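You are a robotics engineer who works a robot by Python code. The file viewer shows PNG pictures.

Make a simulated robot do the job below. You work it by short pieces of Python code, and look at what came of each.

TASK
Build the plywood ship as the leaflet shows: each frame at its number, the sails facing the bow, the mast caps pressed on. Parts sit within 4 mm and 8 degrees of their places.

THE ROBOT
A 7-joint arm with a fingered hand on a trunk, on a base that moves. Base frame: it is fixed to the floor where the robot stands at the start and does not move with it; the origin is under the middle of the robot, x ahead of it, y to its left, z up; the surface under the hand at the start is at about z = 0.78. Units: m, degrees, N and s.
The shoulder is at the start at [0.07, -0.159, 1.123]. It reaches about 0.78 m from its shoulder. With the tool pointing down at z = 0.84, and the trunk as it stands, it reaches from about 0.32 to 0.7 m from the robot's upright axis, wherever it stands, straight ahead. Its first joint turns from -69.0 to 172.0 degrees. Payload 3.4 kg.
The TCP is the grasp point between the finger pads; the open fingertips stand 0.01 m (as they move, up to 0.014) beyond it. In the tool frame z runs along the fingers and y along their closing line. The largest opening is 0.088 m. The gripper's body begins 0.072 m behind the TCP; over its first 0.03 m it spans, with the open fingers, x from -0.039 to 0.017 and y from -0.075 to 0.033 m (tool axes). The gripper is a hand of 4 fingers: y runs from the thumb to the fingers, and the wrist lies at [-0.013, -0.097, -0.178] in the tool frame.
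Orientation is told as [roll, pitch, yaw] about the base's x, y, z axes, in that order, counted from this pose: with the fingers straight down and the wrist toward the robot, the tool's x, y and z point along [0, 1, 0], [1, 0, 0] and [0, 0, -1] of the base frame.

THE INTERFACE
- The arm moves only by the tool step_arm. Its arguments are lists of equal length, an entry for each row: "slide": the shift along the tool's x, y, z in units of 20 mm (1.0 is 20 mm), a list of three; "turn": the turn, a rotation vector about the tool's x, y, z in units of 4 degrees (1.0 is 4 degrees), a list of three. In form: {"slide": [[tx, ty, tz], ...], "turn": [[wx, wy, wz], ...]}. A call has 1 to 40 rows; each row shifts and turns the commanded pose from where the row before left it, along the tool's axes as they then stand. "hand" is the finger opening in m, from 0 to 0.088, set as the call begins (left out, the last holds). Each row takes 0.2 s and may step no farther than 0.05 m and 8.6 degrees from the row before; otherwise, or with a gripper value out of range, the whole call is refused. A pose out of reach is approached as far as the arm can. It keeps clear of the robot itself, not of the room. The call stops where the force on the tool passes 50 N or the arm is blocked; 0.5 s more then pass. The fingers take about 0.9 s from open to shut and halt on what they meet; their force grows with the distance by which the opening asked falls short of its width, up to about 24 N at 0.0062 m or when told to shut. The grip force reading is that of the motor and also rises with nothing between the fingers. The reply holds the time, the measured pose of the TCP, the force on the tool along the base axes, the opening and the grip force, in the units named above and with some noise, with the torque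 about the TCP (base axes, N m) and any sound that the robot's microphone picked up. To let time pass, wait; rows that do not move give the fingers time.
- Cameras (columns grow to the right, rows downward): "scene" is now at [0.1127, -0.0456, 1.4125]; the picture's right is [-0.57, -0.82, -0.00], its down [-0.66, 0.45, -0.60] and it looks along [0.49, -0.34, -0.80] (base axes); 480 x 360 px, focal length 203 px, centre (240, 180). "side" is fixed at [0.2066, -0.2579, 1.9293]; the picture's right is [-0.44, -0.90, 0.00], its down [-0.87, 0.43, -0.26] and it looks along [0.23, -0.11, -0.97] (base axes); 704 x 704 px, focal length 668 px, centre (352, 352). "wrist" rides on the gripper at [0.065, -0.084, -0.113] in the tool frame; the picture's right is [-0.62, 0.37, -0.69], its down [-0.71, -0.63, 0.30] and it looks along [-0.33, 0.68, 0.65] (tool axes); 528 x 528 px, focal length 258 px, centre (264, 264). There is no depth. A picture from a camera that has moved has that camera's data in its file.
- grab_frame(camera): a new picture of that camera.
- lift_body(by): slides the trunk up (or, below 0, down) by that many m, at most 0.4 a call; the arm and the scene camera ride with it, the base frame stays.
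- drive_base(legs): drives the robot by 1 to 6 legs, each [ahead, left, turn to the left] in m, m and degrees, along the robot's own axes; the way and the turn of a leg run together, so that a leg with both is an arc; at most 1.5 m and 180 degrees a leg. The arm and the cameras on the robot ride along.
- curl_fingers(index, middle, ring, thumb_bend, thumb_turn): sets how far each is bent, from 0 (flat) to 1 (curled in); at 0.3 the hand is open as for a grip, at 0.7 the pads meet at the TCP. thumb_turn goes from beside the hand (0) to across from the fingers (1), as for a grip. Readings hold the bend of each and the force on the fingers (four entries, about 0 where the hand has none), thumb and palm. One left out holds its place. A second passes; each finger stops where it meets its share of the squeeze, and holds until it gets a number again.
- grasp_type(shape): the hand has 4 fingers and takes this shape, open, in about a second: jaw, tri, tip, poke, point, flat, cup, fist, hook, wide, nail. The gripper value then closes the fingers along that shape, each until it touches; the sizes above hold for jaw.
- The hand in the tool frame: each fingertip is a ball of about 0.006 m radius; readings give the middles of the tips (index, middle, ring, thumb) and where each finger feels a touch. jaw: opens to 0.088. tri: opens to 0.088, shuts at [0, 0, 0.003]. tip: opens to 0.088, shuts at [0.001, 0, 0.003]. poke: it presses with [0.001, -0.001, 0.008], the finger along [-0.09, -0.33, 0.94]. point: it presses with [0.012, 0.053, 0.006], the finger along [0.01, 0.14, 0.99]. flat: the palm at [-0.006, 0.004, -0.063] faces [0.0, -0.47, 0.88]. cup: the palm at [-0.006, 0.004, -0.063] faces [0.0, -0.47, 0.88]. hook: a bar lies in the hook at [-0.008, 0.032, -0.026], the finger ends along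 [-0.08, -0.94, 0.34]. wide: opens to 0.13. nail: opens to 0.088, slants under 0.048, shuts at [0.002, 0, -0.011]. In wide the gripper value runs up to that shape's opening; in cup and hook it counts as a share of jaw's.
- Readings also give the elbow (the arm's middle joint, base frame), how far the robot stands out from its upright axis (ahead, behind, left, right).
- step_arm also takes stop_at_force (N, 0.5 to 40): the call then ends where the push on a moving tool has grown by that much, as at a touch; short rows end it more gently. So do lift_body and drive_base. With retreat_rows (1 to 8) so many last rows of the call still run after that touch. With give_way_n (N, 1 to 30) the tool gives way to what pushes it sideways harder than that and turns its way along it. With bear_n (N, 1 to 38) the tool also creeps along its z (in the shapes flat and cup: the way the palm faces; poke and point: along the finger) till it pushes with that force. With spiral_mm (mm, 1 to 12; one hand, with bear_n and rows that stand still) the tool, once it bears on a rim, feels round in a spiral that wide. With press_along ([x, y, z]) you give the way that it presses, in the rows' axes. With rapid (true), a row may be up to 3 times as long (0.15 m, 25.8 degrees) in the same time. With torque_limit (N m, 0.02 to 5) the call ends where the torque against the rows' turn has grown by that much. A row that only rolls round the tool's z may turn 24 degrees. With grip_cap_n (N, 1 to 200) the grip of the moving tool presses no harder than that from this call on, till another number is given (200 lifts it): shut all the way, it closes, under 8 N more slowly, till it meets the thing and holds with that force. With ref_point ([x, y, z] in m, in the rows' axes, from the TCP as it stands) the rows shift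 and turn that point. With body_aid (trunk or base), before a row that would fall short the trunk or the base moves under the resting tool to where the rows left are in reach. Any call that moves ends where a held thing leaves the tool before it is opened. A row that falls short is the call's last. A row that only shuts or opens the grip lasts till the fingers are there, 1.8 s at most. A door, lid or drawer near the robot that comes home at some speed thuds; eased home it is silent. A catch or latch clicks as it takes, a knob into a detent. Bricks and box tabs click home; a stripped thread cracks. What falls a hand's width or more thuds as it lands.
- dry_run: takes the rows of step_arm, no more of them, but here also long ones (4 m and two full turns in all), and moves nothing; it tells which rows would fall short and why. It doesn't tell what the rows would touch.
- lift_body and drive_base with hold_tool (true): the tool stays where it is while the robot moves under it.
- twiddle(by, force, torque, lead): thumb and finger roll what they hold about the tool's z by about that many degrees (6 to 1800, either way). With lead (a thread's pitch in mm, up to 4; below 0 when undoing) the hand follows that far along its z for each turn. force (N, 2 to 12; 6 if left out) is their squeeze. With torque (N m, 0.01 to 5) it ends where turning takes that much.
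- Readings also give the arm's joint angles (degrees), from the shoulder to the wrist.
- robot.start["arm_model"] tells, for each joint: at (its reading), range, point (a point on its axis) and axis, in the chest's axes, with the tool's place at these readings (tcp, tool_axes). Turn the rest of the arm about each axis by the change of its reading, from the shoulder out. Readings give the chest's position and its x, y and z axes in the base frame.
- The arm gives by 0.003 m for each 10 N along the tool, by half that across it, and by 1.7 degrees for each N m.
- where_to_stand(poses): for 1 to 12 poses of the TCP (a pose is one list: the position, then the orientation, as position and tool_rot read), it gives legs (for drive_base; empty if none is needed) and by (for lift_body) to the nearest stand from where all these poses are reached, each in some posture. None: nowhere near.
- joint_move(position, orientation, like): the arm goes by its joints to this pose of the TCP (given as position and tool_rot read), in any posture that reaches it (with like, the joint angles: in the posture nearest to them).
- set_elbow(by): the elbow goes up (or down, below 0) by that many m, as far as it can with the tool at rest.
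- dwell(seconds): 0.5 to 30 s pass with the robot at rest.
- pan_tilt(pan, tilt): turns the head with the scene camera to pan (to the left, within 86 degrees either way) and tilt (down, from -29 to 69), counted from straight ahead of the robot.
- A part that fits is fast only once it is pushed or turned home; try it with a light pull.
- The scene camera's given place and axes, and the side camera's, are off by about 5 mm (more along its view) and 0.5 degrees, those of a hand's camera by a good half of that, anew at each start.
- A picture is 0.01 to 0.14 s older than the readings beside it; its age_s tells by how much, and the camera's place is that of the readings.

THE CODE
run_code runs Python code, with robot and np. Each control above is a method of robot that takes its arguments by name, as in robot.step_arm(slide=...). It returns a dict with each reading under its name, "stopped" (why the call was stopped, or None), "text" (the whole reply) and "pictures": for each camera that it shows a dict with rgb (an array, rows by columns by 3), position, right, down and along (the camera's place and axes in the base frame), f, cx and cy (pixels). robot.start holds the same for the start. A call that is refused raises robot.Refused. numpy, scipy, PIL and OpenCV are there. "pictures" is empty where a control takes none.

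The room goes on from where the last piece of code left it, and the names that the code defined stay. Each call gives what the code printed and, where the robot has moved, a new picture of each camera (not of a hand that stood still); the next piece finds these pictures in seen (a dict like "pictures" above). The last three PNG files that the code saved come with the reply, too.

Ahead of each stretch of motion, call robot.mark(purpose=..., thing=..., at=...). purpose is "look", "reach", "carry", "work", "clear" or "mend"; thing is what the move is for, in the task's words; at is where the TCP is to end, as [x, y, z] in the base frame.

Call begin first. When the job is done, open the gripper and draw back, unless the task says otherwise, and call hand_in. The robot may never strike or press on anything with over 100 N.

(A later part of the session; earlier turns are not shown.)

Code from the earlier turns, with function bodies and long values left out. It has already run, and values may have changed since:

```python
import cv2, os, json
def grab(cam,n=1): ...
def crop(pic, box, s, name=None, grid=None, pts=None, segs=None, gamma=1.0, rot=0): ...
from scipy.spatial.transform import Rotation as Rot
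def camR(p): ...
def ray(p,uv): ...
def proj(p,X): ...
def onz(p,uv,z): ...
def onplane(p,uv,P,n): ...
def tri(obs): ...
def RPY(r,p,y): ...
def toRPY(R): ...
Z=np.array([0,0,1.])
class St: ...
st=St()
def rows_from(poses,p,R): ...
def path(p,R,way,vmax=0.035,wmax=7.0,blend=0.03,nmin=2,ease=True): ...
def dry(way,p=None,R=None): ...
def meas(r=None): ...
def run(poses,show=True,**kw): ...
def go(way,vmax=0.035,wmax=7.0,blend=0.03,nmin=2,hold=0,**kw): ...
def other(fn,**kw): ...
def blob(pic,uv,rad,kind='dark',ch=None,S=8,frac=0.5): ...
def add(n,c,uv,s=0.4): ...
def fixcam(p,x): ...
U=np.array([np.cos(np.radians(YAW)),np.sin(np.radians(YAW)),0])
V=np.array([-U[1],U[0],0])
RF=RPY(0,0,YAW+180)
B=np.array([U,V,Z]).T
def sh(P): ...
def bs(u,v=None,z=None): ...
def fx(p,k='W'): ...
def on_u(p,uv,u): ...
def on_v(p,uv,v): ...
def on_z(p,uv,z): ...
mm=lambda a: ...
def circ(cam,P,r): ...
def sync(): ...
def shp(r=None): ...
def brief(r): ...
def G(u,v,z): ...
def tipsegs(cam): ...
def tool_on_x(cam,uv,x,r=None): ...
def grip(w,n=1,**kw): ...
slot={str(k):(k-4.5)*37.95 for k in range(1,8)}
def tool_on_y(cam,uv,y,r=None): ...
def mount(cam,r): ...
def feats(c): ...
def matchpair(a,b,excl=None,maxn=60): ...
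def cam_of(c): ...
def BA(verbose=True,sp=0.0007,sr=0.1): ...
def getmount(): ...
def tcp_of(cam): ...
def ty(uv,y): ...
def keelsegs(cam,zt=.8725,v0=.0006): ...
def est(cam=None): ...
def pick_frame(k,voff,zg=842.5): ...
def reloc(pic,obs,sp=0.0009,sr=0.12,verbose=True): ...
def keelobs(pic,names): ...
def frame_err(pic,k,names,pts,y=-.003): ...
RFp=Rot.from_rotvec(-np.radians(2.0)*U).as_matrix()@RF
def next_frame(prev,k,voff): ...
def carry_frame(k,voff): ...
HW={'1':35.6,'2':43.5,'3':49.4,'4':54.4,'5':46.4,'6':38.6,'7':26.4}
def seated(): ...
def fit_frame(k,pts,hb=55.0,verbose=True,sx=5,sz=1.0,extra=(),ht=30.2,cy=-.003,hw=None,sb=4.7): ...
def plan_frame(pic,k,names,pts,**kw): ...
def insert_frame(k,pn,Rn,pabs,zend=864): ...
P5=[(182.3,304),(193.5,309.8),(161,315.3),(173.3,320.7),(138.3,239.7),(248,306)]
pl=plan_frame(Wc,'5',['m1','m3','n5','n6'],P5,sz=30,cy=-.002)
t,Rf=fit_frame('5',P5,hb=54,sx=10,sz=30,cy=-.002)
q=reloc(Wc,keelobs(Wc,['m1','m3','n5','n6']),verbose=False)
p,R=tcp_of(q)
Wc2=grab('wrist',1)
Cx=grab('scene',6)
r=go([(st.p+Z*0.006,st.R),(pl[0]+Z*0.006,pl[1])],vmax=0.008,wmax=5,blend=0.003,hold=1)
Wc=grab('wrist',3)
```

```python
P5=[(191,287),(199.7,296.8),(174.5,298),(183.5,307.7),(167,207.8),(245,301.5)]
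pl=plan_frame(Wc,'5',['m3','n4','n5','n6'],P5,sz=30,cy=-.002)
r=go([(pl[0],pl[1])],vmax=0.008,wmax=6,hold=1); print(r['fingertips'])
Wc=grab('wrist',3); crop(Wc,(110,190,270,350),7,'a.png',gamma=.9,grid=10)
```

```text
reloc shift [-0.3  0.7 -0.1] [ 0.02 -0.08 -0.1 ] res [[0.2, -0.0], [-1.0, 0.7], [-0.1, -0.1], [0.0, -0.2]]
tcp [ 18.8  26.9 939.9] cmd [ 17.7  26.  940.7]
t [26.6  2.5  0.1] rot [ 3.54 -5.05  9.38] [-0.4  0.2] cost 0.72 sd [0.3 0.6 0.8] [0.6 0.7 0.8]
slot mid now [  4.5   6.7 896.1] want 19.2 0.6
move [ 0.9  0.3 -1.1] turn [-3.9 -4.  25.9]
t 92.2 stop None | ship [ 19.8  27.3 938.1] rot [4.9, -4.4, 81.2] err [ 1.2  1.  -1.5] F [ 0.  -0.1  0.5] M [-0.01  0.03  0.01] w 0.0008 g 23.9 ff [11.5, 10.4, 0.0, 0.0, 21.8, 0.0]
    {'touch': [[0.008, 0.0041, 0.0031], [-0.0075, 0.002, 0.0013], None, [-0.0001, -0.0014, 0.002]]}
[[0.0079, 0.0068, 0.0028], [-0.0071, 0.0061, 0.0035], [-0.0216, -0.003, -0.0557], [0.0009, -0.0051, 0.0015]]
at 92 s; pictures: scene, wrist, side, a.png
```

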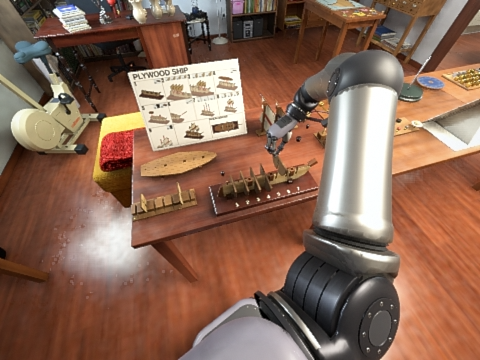

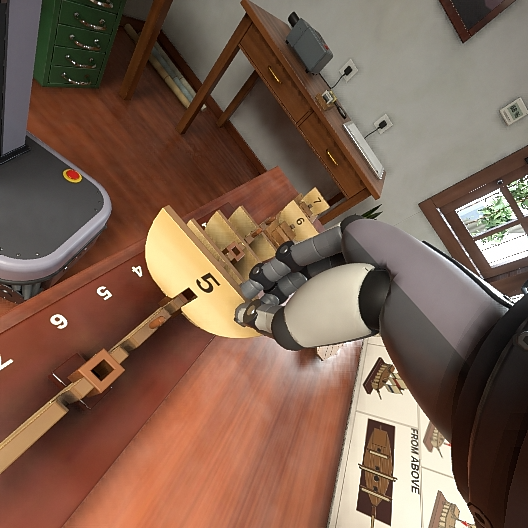

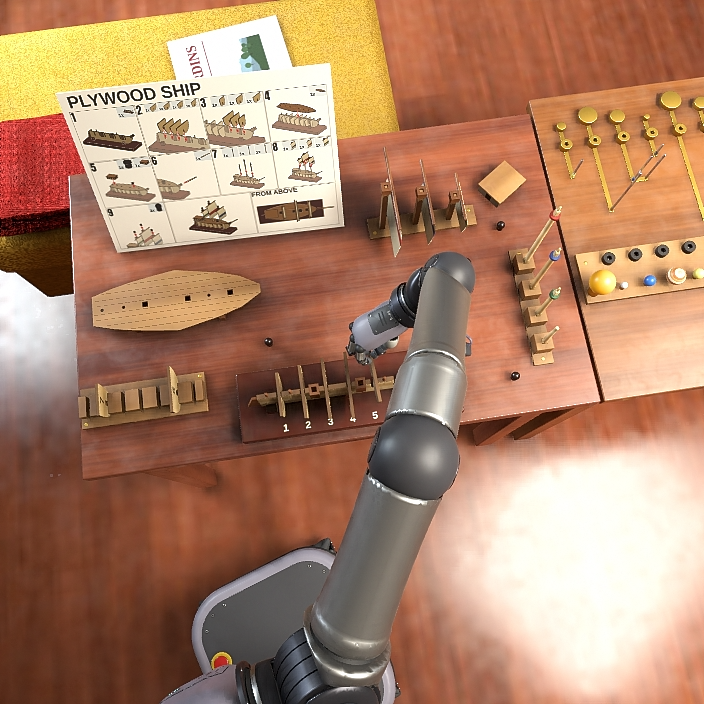

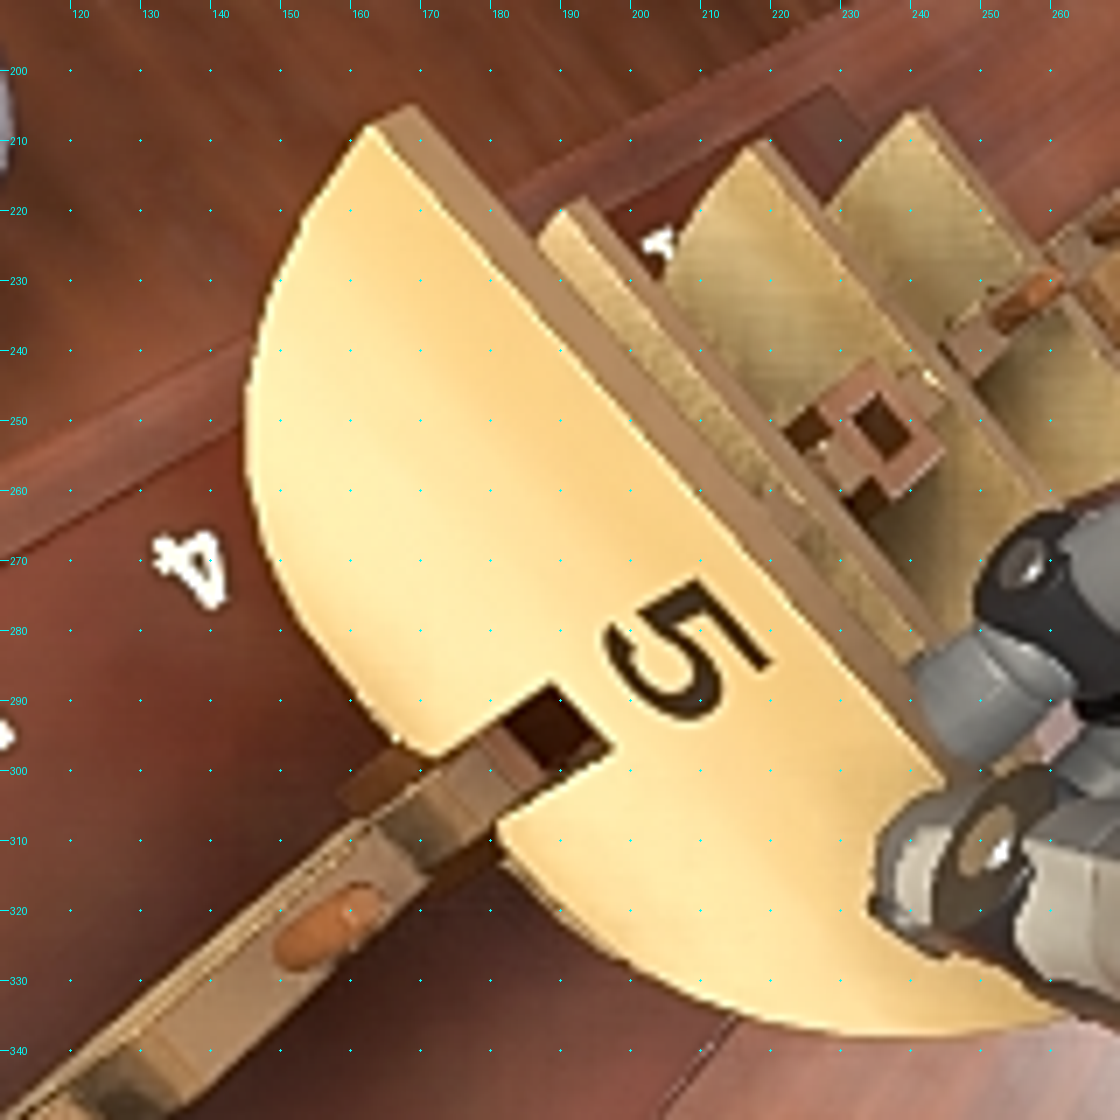

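```python
P5=[(189,287.5),(198,296.6),(171.7,298.5),(180.7,307.7),(162.7,207.7),(244.5,301.5)]
pl=plan_frame(Wc,'5',['m1','m3','n4','n5','n6'],P5,sz=30,cy=-.0016)
assert np.linalg.norm(pl[0]-st.p)<0.005
robot.mark(purpose='carry',thing='frame 5',at=G(slot['5'],26,870).tolist())
Wd=insert_frame('5',*pl)
```

```text
reloc shift [0.3 1.6 0. ] [-0.02  0.01 -0.06] res [[-0.1, -0.1], [0.1, 0.2], [-0.2, 0.0], [0.1, -0.2]]
tcp [ 19.4  26.7 939.2] cmd [ 18.6  26.3 939.6]
t [27.5  1.7  0. ] rot [ 4.33 -4.47  7.13] [-0.1  0.1] cost 2.86 sd [0.3 0.6 0.8] [0.6 0.7 0.8]
slot mid now [ 20.   -1.2 896.6] want 19.2 0.6
move [0.4 1.3 0.3] turn [ 0.6  0.3 -2.1]
t 95.3 stop stopped in row 13: the force on the tool changed by as much as was asked; the commanded pose now lies on the row's line, as far along as the tool got | ship [ 20.8  27.2 897.3] rot [4.2, -4.1, 79.2] err [0. 0. 0.] F [-0.1 -0.7  0.9] M [-0.02  0.02 -0.04] w 0.0021 g 24.0 ff [13.1, 10.1, 0.0, 0.1, 22.4, 0.1]
    {'touch': [[0.0075, 0.0044, 0.0027], [-0.008, 0.0015, 0.0021], None, [0.0005, -0.0024, 0.0016]], 'stopped in row 13': "the force on the tool changed by as much as was asked; the commanded pose now lies on the row's line, as far along as the tool got"}
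[[0.007, 0.0067, 0.0023], [-0.0081, 0.0051, 0.0014], [-0.0216, -0.003, -0.0557], [0.0005, -0.0046, 0.0026]]
cam tcp [ 20.9  28.4 899. ]
at 95 s; pictures: scene, wrist, side, c.png
```

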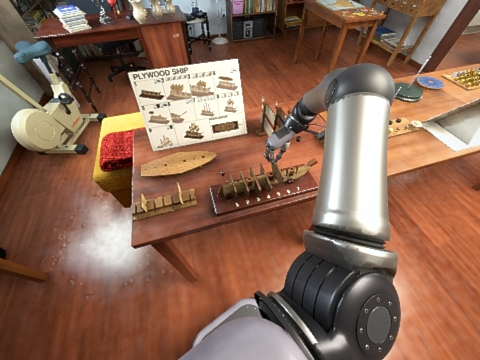

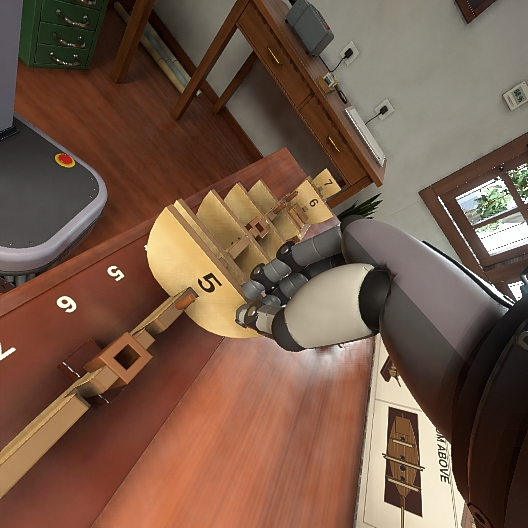

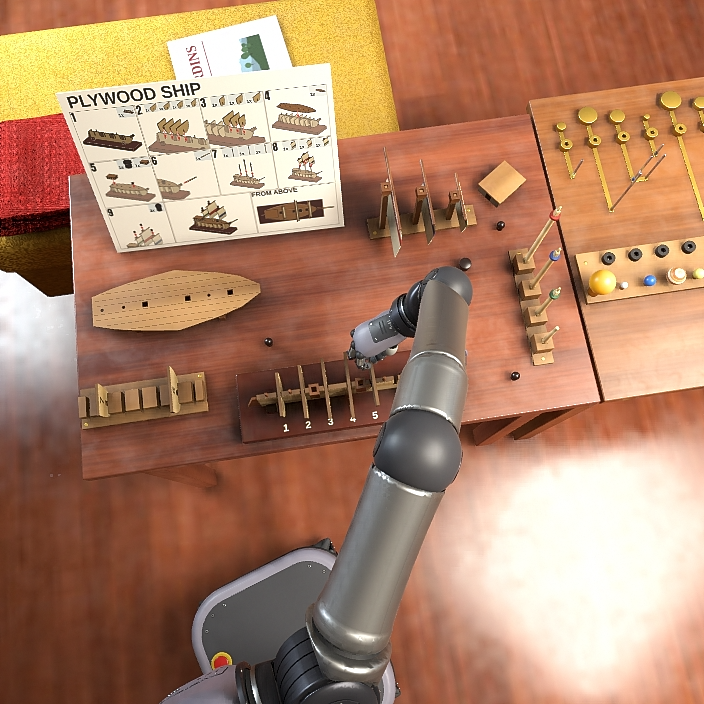

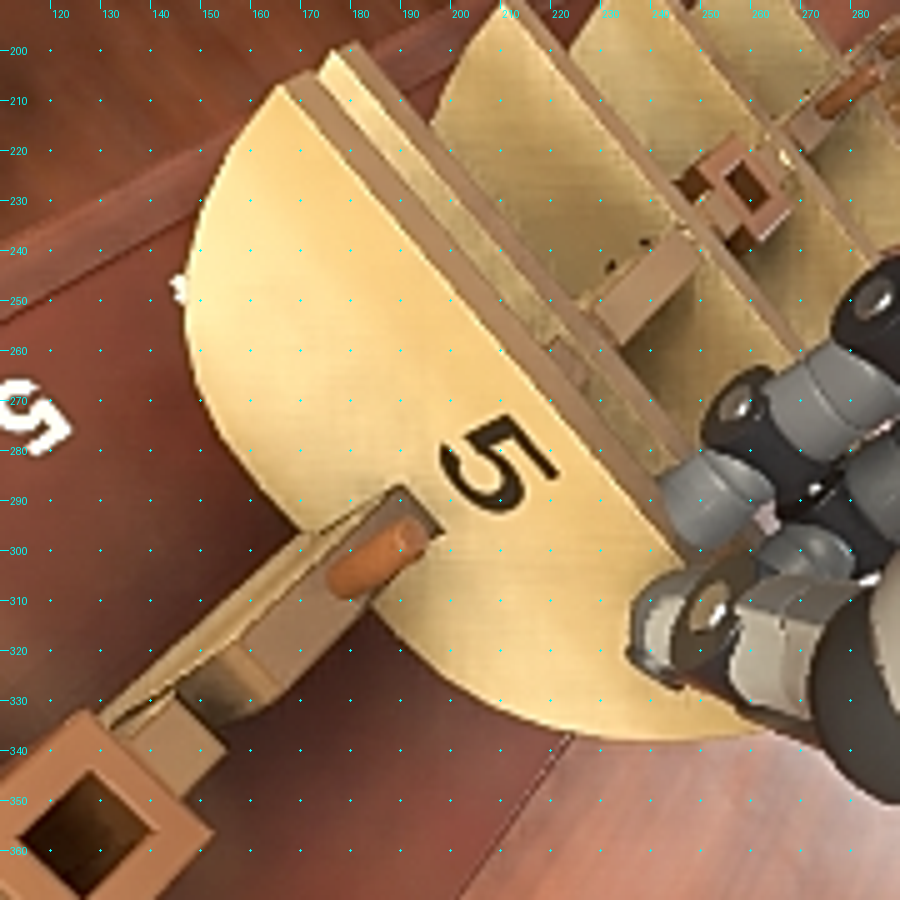

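```python
q=reloc(Wd,keelobs(Wd,['m1','m3','n5','n6'])); p,R=tcp_of(q); print(mm(sh(p)))
crop(Wd,(155,270,215,330),18,'a.png',grid=5,segs=keelsegs(q))
Sx=grab('side',8); crop(Sx,(345,345,405,420),14,'b.png',grid=10,segs=keelsegs(fx(Sx,'S')))
```

```text
reloc shift [-0.  -0.4  0. ] [ 0.08 -0.03 -0.02] res [[-0.1, -0.1], [0.0, 0.1], [-0.1, 0.0], [0.2, -0.2]]
[ 20.8  27.8 899.1]
at 95 s; pictures: a.png, b.png
```

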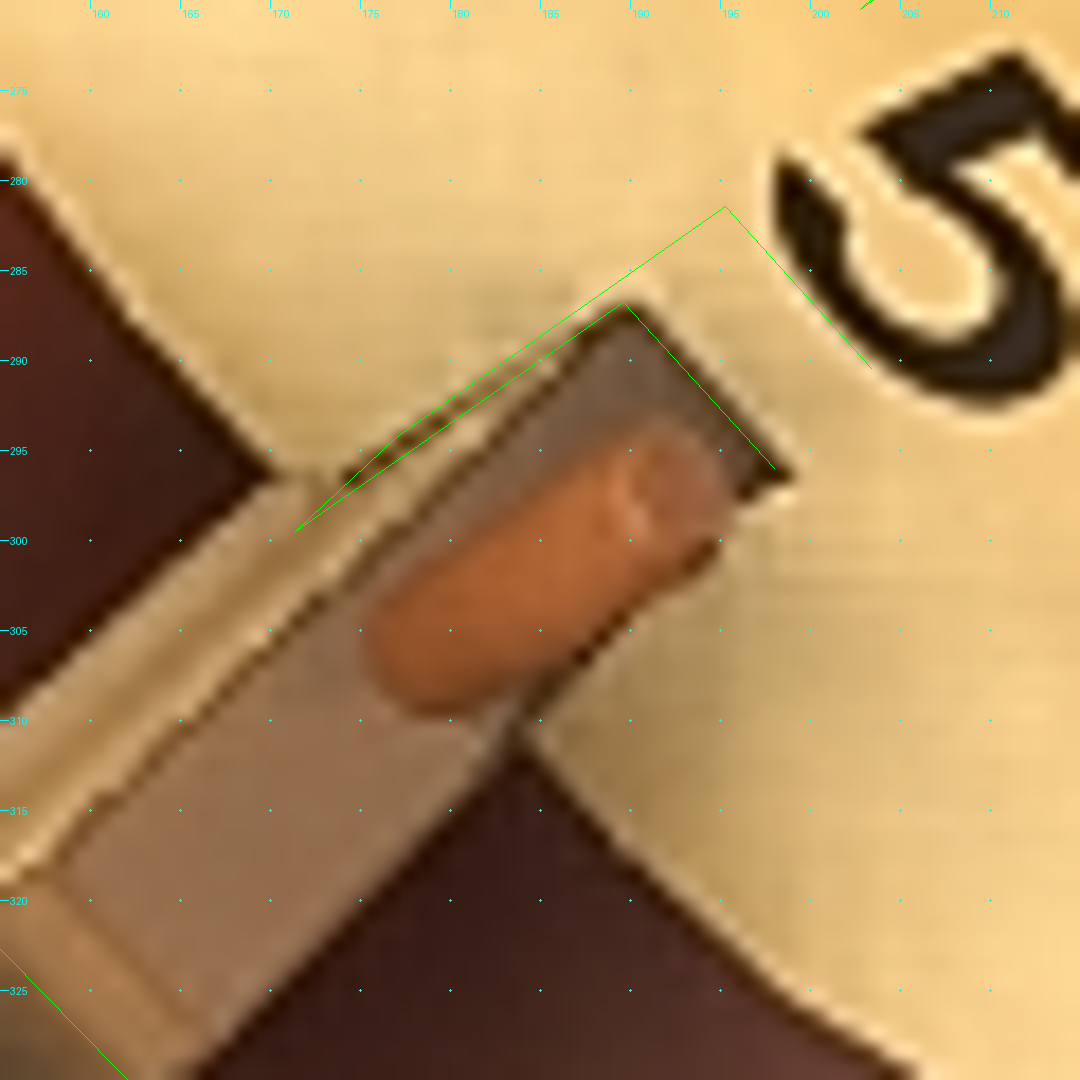

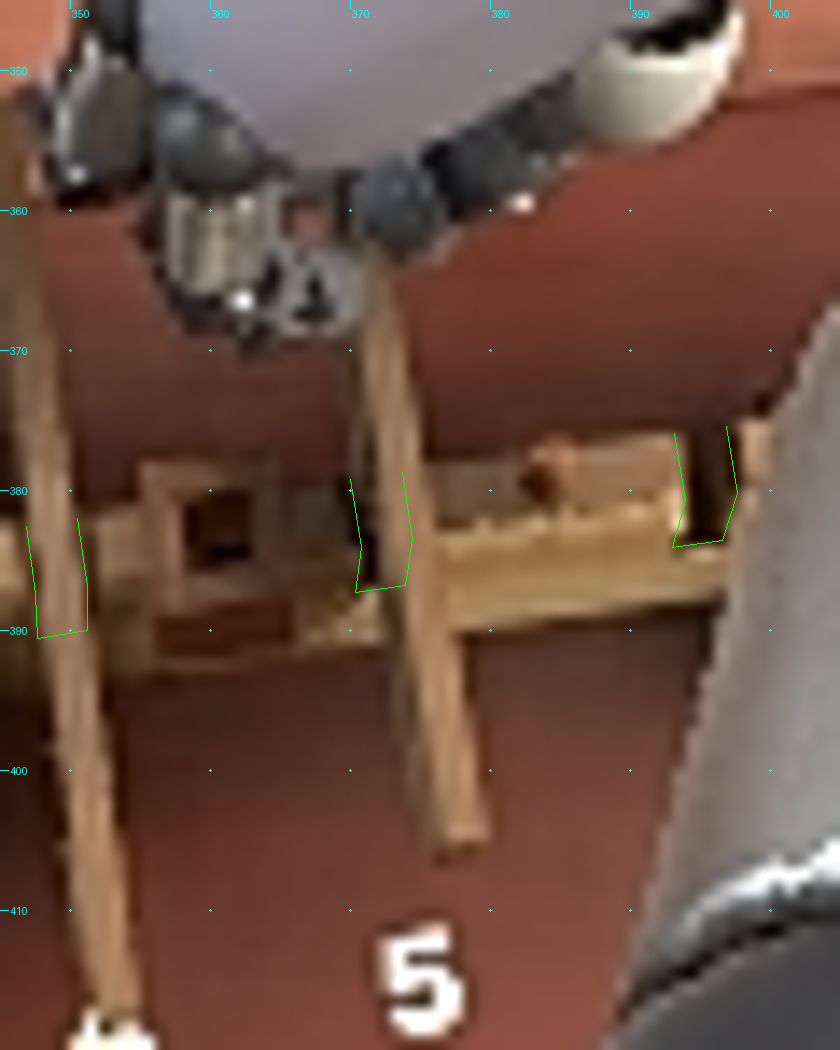

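```python
p=st.p-U*0.0016-V*0.0003
r=go([(p,st.R),(p-Z*0.034,st.R)],vmax=0.004,blend=0.0005,stop_at_force=4); print(r['fingertips'])
Wd=grab('wrist',2); print('cam tcp',mm(sh(tcp_of(fx(Wd))[0]))); crop(Wd,(110,190,290,370),5,'c.png',gamma=.9,grid=10)
```

```text
t 96.7 stop stopped in row 4: the force on the tool changed by as much as was asked; the commanded pose now lies on the row's line, as far along as the tool got | ship [ 18.9  27.4 898. ] rot [4.1, -4.1, 79.2] err [0. 0. 0.] F [ 0.5 -2.3  2. ] M [-0.04 -0.   -0.05] w 0.0022 g 24.3 ff [13.0, 10.0, 0.1, 0.0, 22.7, 0.1]
    {'touch': [[0.0071, 0.0037, 0.0021], [-0.0074, 0.0028, 0.0025], None, [0.0001, -0.002, 0.0019]], 'stopped in row 4': "the force on the tool changed by as much as was asked; the commanded pose now lies on the row's line, as far along as the tool got"}
[[0.007, 0.0067, 0.0023], [-0.008, 0.0062, 0.0019], [-0.0216, -0.003, -0.0557], [0.0005, -0.0046, 0.0026]]
cam tcp [ 18.   28.5 898.2]
at 97 s; pictures: scene, wrist, side, c.png
```

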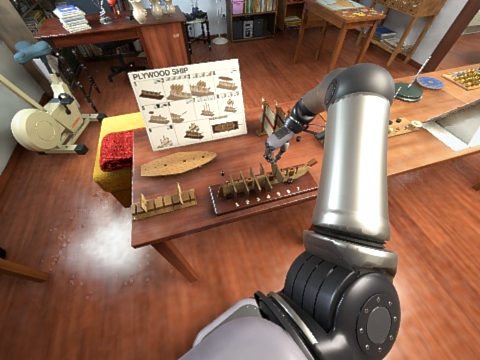

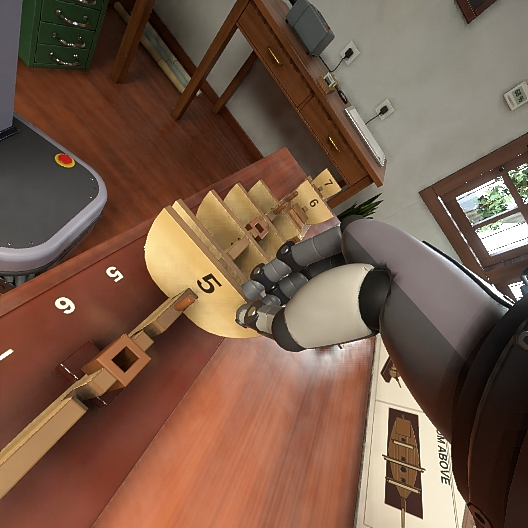

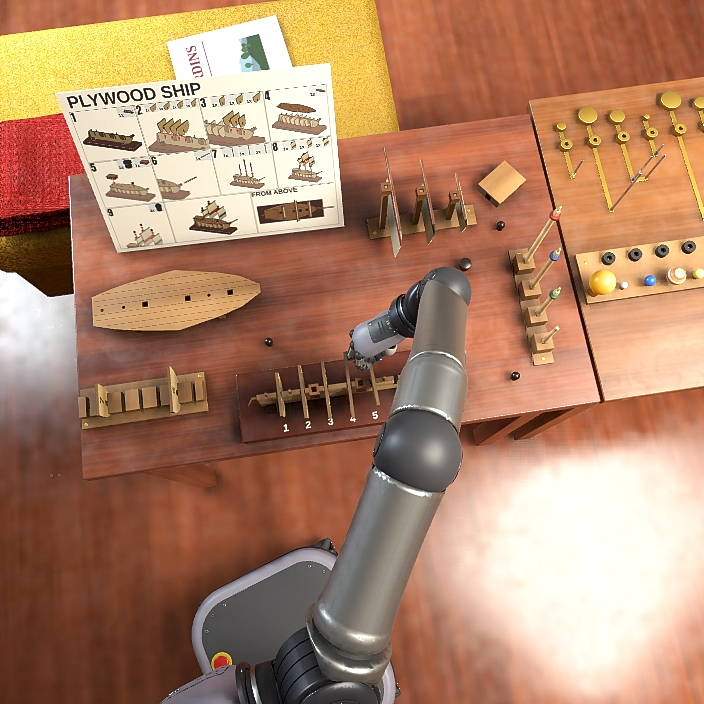

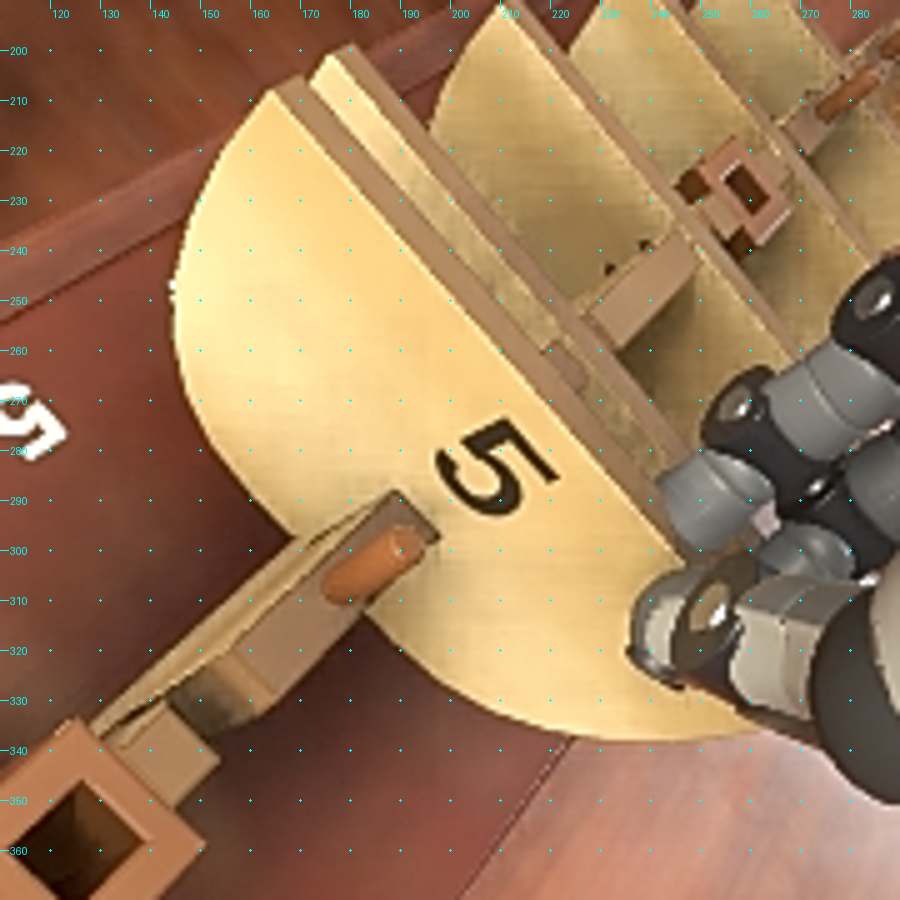

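```python
robot.mark(purpose='mend',thing='frame 5',at=G(slot['5'],26,870).tolist())
r=go([(st.p+Z*0.004,st.R)],vmax=0.004,hold=1); print(r['fingertips'])
Wd=grab('wrist',4); q=reloc(Wd,keelobs(Wd,['m1','m3','n5','n6'])); p,R=tcp_of(q); print(mm(sh(p)))
crop(Wd,(150,200,250,320),11,'a.png',grid=5,segs=keelsegs(q))
Sx=grab('side',8); crop(Sx,(320,345,405,420),12,'b.png',grid=10,segs=keelsegs(fx(Sx,'S')))
```

```text
t 97.6 stop None | ship [ 17.8  28.1 901.2] rot [4.1, -4.1, 79.2] err [-1.1  0.7 -0.8] F [ 0.1 -0.2  0. ] M [-0.01 -0.03 -0.01] w 0.0022 g 23.7 ff [12.3, 10.3, 0.0, 0.1, 22.6, 0.1]
    {'touch': [[0.0074, 0.0034, 0.0014], [-0.008, 0.0033, 0.0021], None, [-0.001, -0.0026, 0.0023]]}
[[0.007, 0.0067, 0.0023], [-0.008, 0.0062, 0.0019], [-0.0216, -0.003, -0.0557], [0.0005, -0.0046, 0.0026]]
reloc shift [ 0.7 -0.2  0.2] [ 0.06 -0.08 -0.03] res [[-0.1, -0.1], [0.1, 0.2], [-0.2, -0.0], [0.0, -0.3]]
[ 18.4  27.6 901. ]
at 98 s; pictures: scene, wrist, side, a.png, b.png
```

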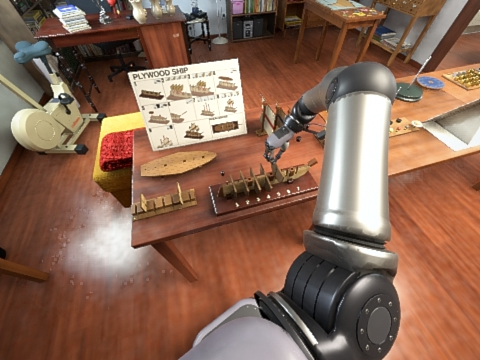

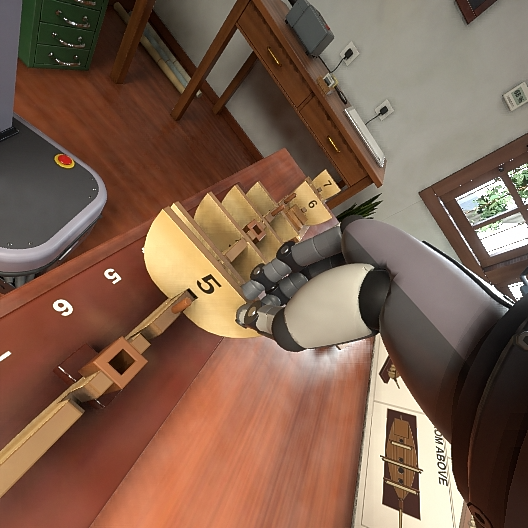

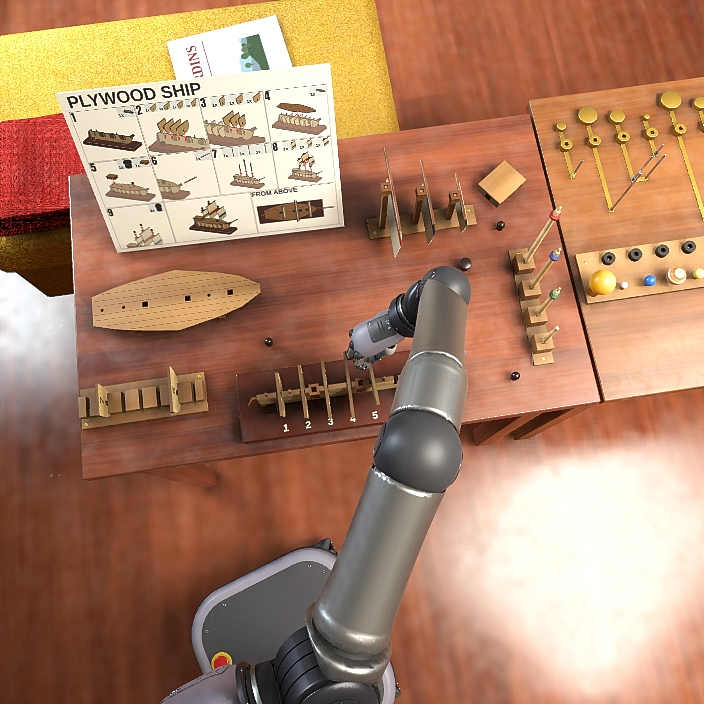

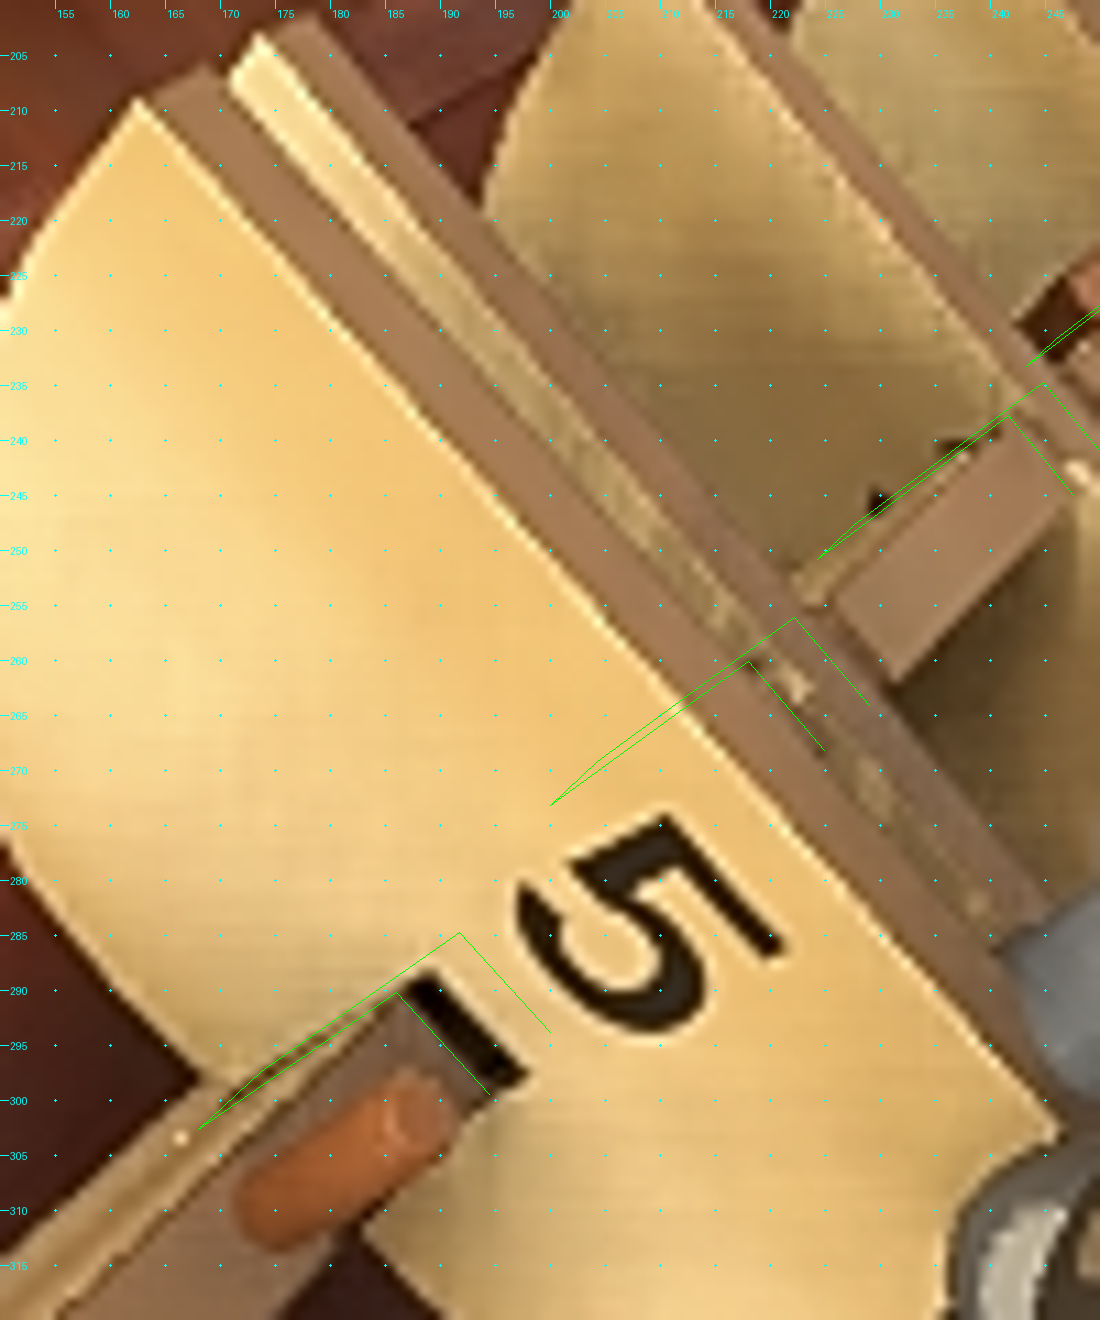

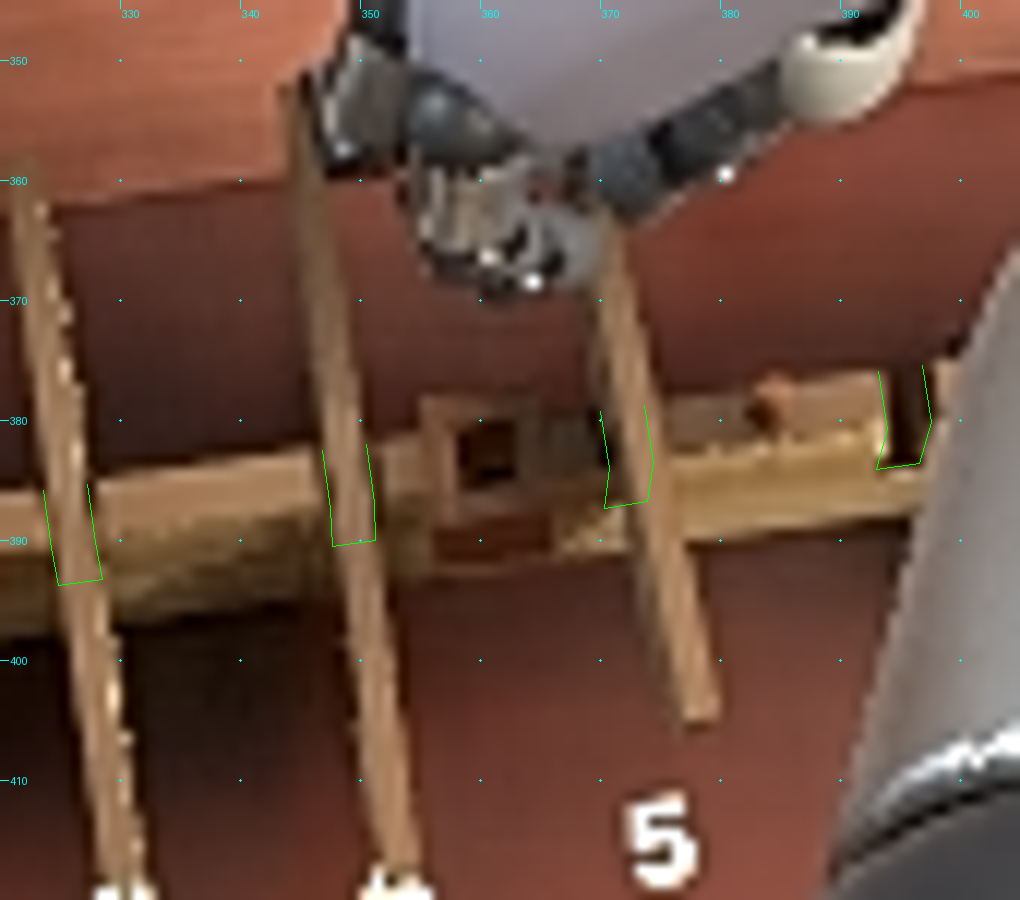

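```python
sx=fx(Sx,'S')
# bias of the overhead camera from seated frames 3,4
for k,uv in (('4',(349.3,385)),('4',(353.4,416)),('3',(325.7,389)),('3',(329.7,417))): print(k,mm(on_z(sx,uv,.8735)),slot[k]+.2)
def ex_side(t,Rf):
    a=p+R@(t+Rf@np.array([HW['5']/1000,.0024,0])); b=p+R@(t+Rf@np.array([-.025,.0024,0]))
    A,Bq=proj(sx,[a,b]); d=(Bq-A)/np.linalg.norm(Bq-A); n=np.array([-d[1],d[0]])
    return np.array([(np.array(uv)-A)@n/0.3 for uv in ((370.4,364),(374,383),(378.2,404.5))])
P5=[(188.7,288),(198,297.7),(170.3,299.6),(179.5,309),(162.3,208.7),(246,303)]
for ex in ((),(ex_side,)):
    t,Rf=fit_frame('5',P5,hb=54,sx=10,sz=30,cy=-.002,extra=ex)
    print(mm(sh(p+(t+np.array([[0,2.4,0],[0,2.4,30.2],[4.7,2.4,54],[-4.7,2.4,54],[46,2.4,0]])/1000@Rf.T)@R.T)).tolist(), (Rot.from_matrix(R@Rf@RF.T).as_rotvec(degrees=True)@B).round(1))
```

```text
4 [-18.5  -0.5 873.5] -18.775000000000002
4 [-19.2 -51.3 873.5] -18.775000000000002
3 [-57.   -1.6 873.5] -56.725
3 [-56.8 -47.5 873.5] -56.725
t [27.   0.9 -0.8] rot [ 5.11 -3.61  5.94] [ 0.2 -0.1] cost 1.2 sd [0.3 0.6 0.8] [0.6 0.7 0.8]
[[18.6, 0.8, 903.8], [19.3, 0.5, 873.6], [19.9, -4.5, 849.9], [19.7, 4.9, 849.7], [19.8, -45.2, 904.3]] [-0.6 -1.2  1.4]
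t [26.9  0.5 -1.4] rot [ 4.99 -3.23  5.51] [ 0.2 -0.1] cost 1.48 sd [0.2 0.2 0.4] [0.6 0.4 0.4]
[[19.1, 1.0, 904.3], [19.7, 0.5, 874.1], [20.3, -4.6, 850.4], [20.0, 4.8, 850.2], [20.6, -45.0, 905.1]] [-1.  -1.1  1.9]
at 98 s; pictures: none, as the robot has not moved
```

```python
pl=plan_frame(Wd,'5',['m1','m3','n5','n6'],P5,sz=30,cy=-.002,extra=(ex_side,))
robot.mark(purpose='carry',thing='frame 5',at=G(slot['5'],26,870).tolist())
pn=pl[0]-U*0.0003
r=go([(pn,pl[1]),(pn-Z*0.037,pl[1])],vmax=0.004,wmax=1.5,blend=0.0002,stop_at_force=4); print(r['fingertips'])
Wd=grab('wrist',2); print('cam tcp',mm(sh(tcp_of(fx(Wd))[0]))); crop(Wd,(110,190,290,370),5,'c.png',gamma=.9,grid=10)
```

```text
reloc shift [ 0.7 -0.2  0.2] [ 0.06 -0.08 -0.03] res [[-0.1, -0.1], [0.1, 0.2], [-0.2, -0.0], [0.0, -0.3]]
tcp [ 18.4  27.6 901. ] cmd [ 18.9  27.4 902. ]
t [26.9  0.5 -1.4] rot [ 4.99 -3.23  5.51] [ 0.2 -0.1] cost 1.48 sd [0.2 0.2 0.4] [0.6 0.4 0.4]
slot mid now [ 20.    0.2 859.3] want 19.2 0.6
move [ 0.9 -0.3  0.5] turn [ 1.   1.1 -1.9]
t 100.9 stop stopped in row 14: the force on the tool changed by as much as was asked; the commanded pose now lies on the row's line, as far along as the tool got | ship [ 18.9  26.9 869.5] rot [3.1, -5.4, 77.6] err [0. 0. 0.] F [ 0.7 -1.   1.2] M [-0.   -0.03  0.  ] w 0.0023 g 24.1 ff [11.7, 9.8, 0.0, 0.1, 22.4, 0.1]
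    {'touch': [[0.005, 0.0032, 0.0022], [-0.0086, 0.0017, 0.0012], None, [-0.0008, -0.0019, 0.0018]], 'stopped in row 14': "the force on the tool changed by as much as was asked; the commanded pose now lies on the row's line, as far along as the tool got"}
[[0.0055, 0.0062, 0.0021], [-0.008, 0.0062, 0.0019], [-0.0216, -0.003, -0.0557], [-0.0012, -0.0053, 0.0016]]
cam tcp [ 18.7  26.7 869.7]
at 101 s; pictures: scene, wrist, side, c.png
```

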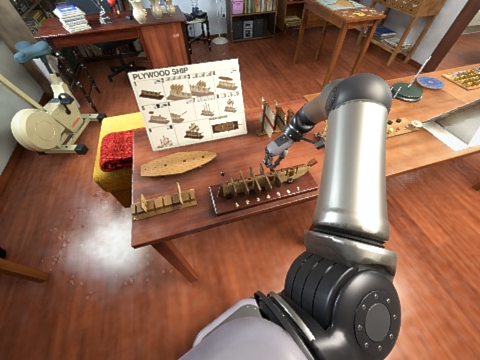

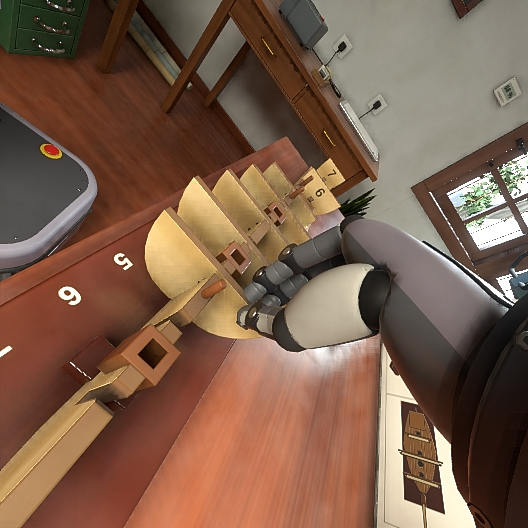

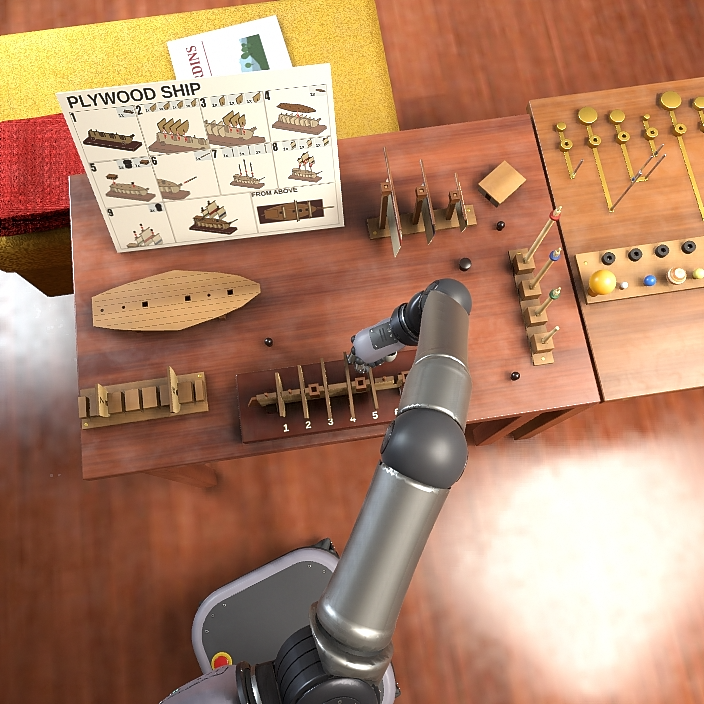

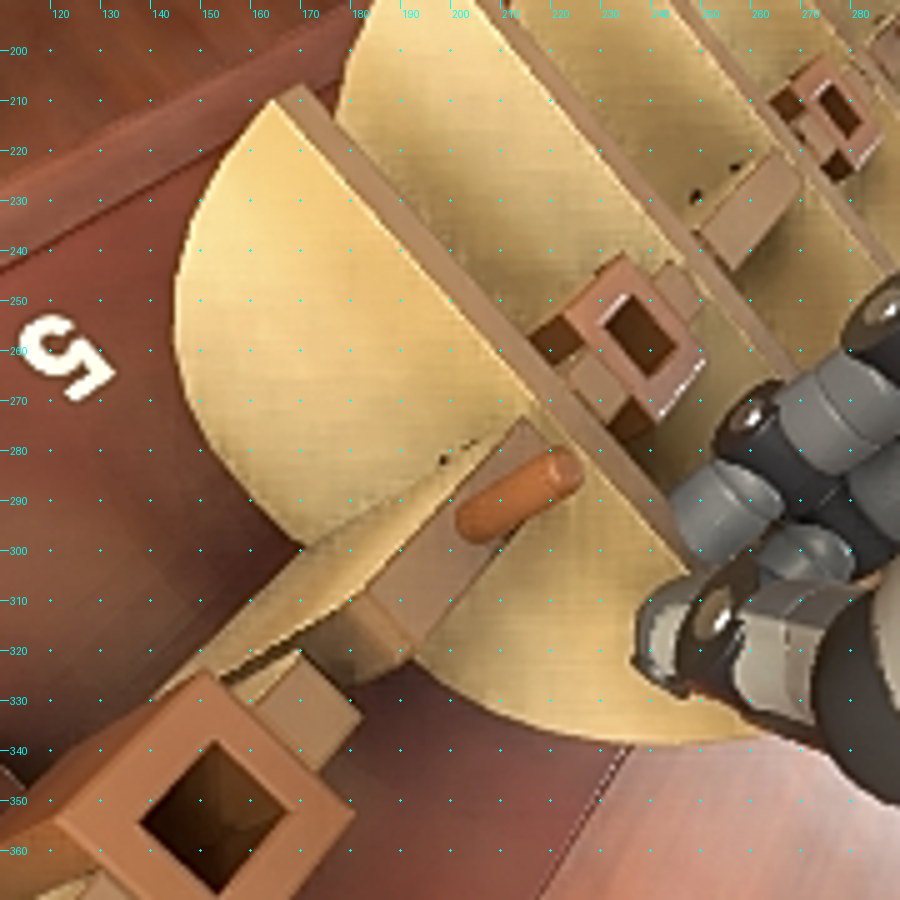

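```python
def carry_frame(k,voff,zh=946):
    robot.mark(purpose='carry',thing='frame '+k,at=G(slot[k],voff,870).tolist())
    u0,v0,z0=mm(sh(st.p)); us=slot[k]-1.0
    r=go([(G(u0,v0,935),RF),(G(max(u0+70,-215),max(voff+15,25),965),RFp),(G(us-25,voff,965),RFp),(G(us,voff,zh),RFp)],vmax=0.03,blend=[0.025,0.04,0.02],hold=1); print(r['fingertips'])
    c=grab('wrist',3); print('cam tcp',mm(sh(tcp_of(fx(c))[0])))
    crop(c,(130,200,290,360),7,'a.png',gamma=.9,grid=10)
    return c
Wh=next_frame('5','6',23); os.remove('b.png')
if pick_frame('6',23): Wc=carry_frame('6',22.5)
```

```text
t 102.3 stop None | ship [ 18.6  27.2 869.2] rot [3.1, -5.4, 77.6] err [-0.3  0.3 -0.3] F [ 0.4 -0.5 -0.2] M [-0.01 -0.03 -0.04] w 0.0131 g 0.1 ff [0.0, 0.1, 0.1, 0.1, 0.0, 0.0]
    {'mean force': [-0.68, -0.17, 0.57]}
t 106.0 stop None | ship [-311.1   68.1  863.5] rot [0.0, -0.1, 71.9] err [ 0.   4.1 -0.5] F [ 0.4  0.3 -0.6] M [-0.01  0.02  0.02] w 0.0134 g 0.0 ff [0.1, 0.1, 0.0, 0.1, 0.0, 0.0]
est [-310.7   67.5  863.3]
t 107.5 stop None | ship [-311.1   63.3  842.6] rot [0.0, -0.1, 71.9] err [ 0.3 -0.7  0.1] F [ 0.3  0.2 -0.5] M [ 0.05 -0.02  0.01] w 0.0134 g 0.1 ff [0.0, 0.0, 0.0, 0.0, 0.0, 0.1]
t 108.8 stop None | ship [-311.3   63.   842.3] rot [0.0, -0.1, 71.9] err [ 0.1 -1.  -0.2] F [-0.4 -0.2  0. ] M [-0.    0.01  0.02] w 0.0018 g 24.5 ff [10.3, 11.0, 0.1, 0.1, 21.0, 0.0]
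    {'mean force': [0.32, 0.14, 0.22], 'touch': [[0.0079, 0.0015, 0.0026], [-0.0068, 0.0029, 0.0029], None, [0.0004, -0.0025, 0.002]]}
[[0.008, 0.0069, 0.0037], [-0.0074, 0.0052, 0.0029], [-0.0213, -0.0064, -0.049], [-0.0005, -0.0052, 0.0015]]
t 113.0 stop None | ship [ 55.4  20.1 945.8] rot [2.1, 0.1, 71.9] err [-0.5 -2.4 -0.2] F [ 0.   0.  -0.8] M [ 0.03 -0.02  0.01] w 0.001 g 24.4 ff [11.8, 11.8, 0.1, 0.1, 23.5, 0.0]
    {'touch': [[0.0081, 0.0032, 0.002], [-0.0079, 0.003, 0.0027], None, [-0.0002, -0.0026, 0.0023]]}
[[0.009, 0.0063, 0.003], [-0.0094, 0.006, 0.0033], [-0.0208, -0.0046, -0.0549], [-0.0005, -0.0052, 0.0015]]
cam tcp [ 55.8  18.3 946.8]
at 113 s; pictures: scene, wrist, side, a.png
```

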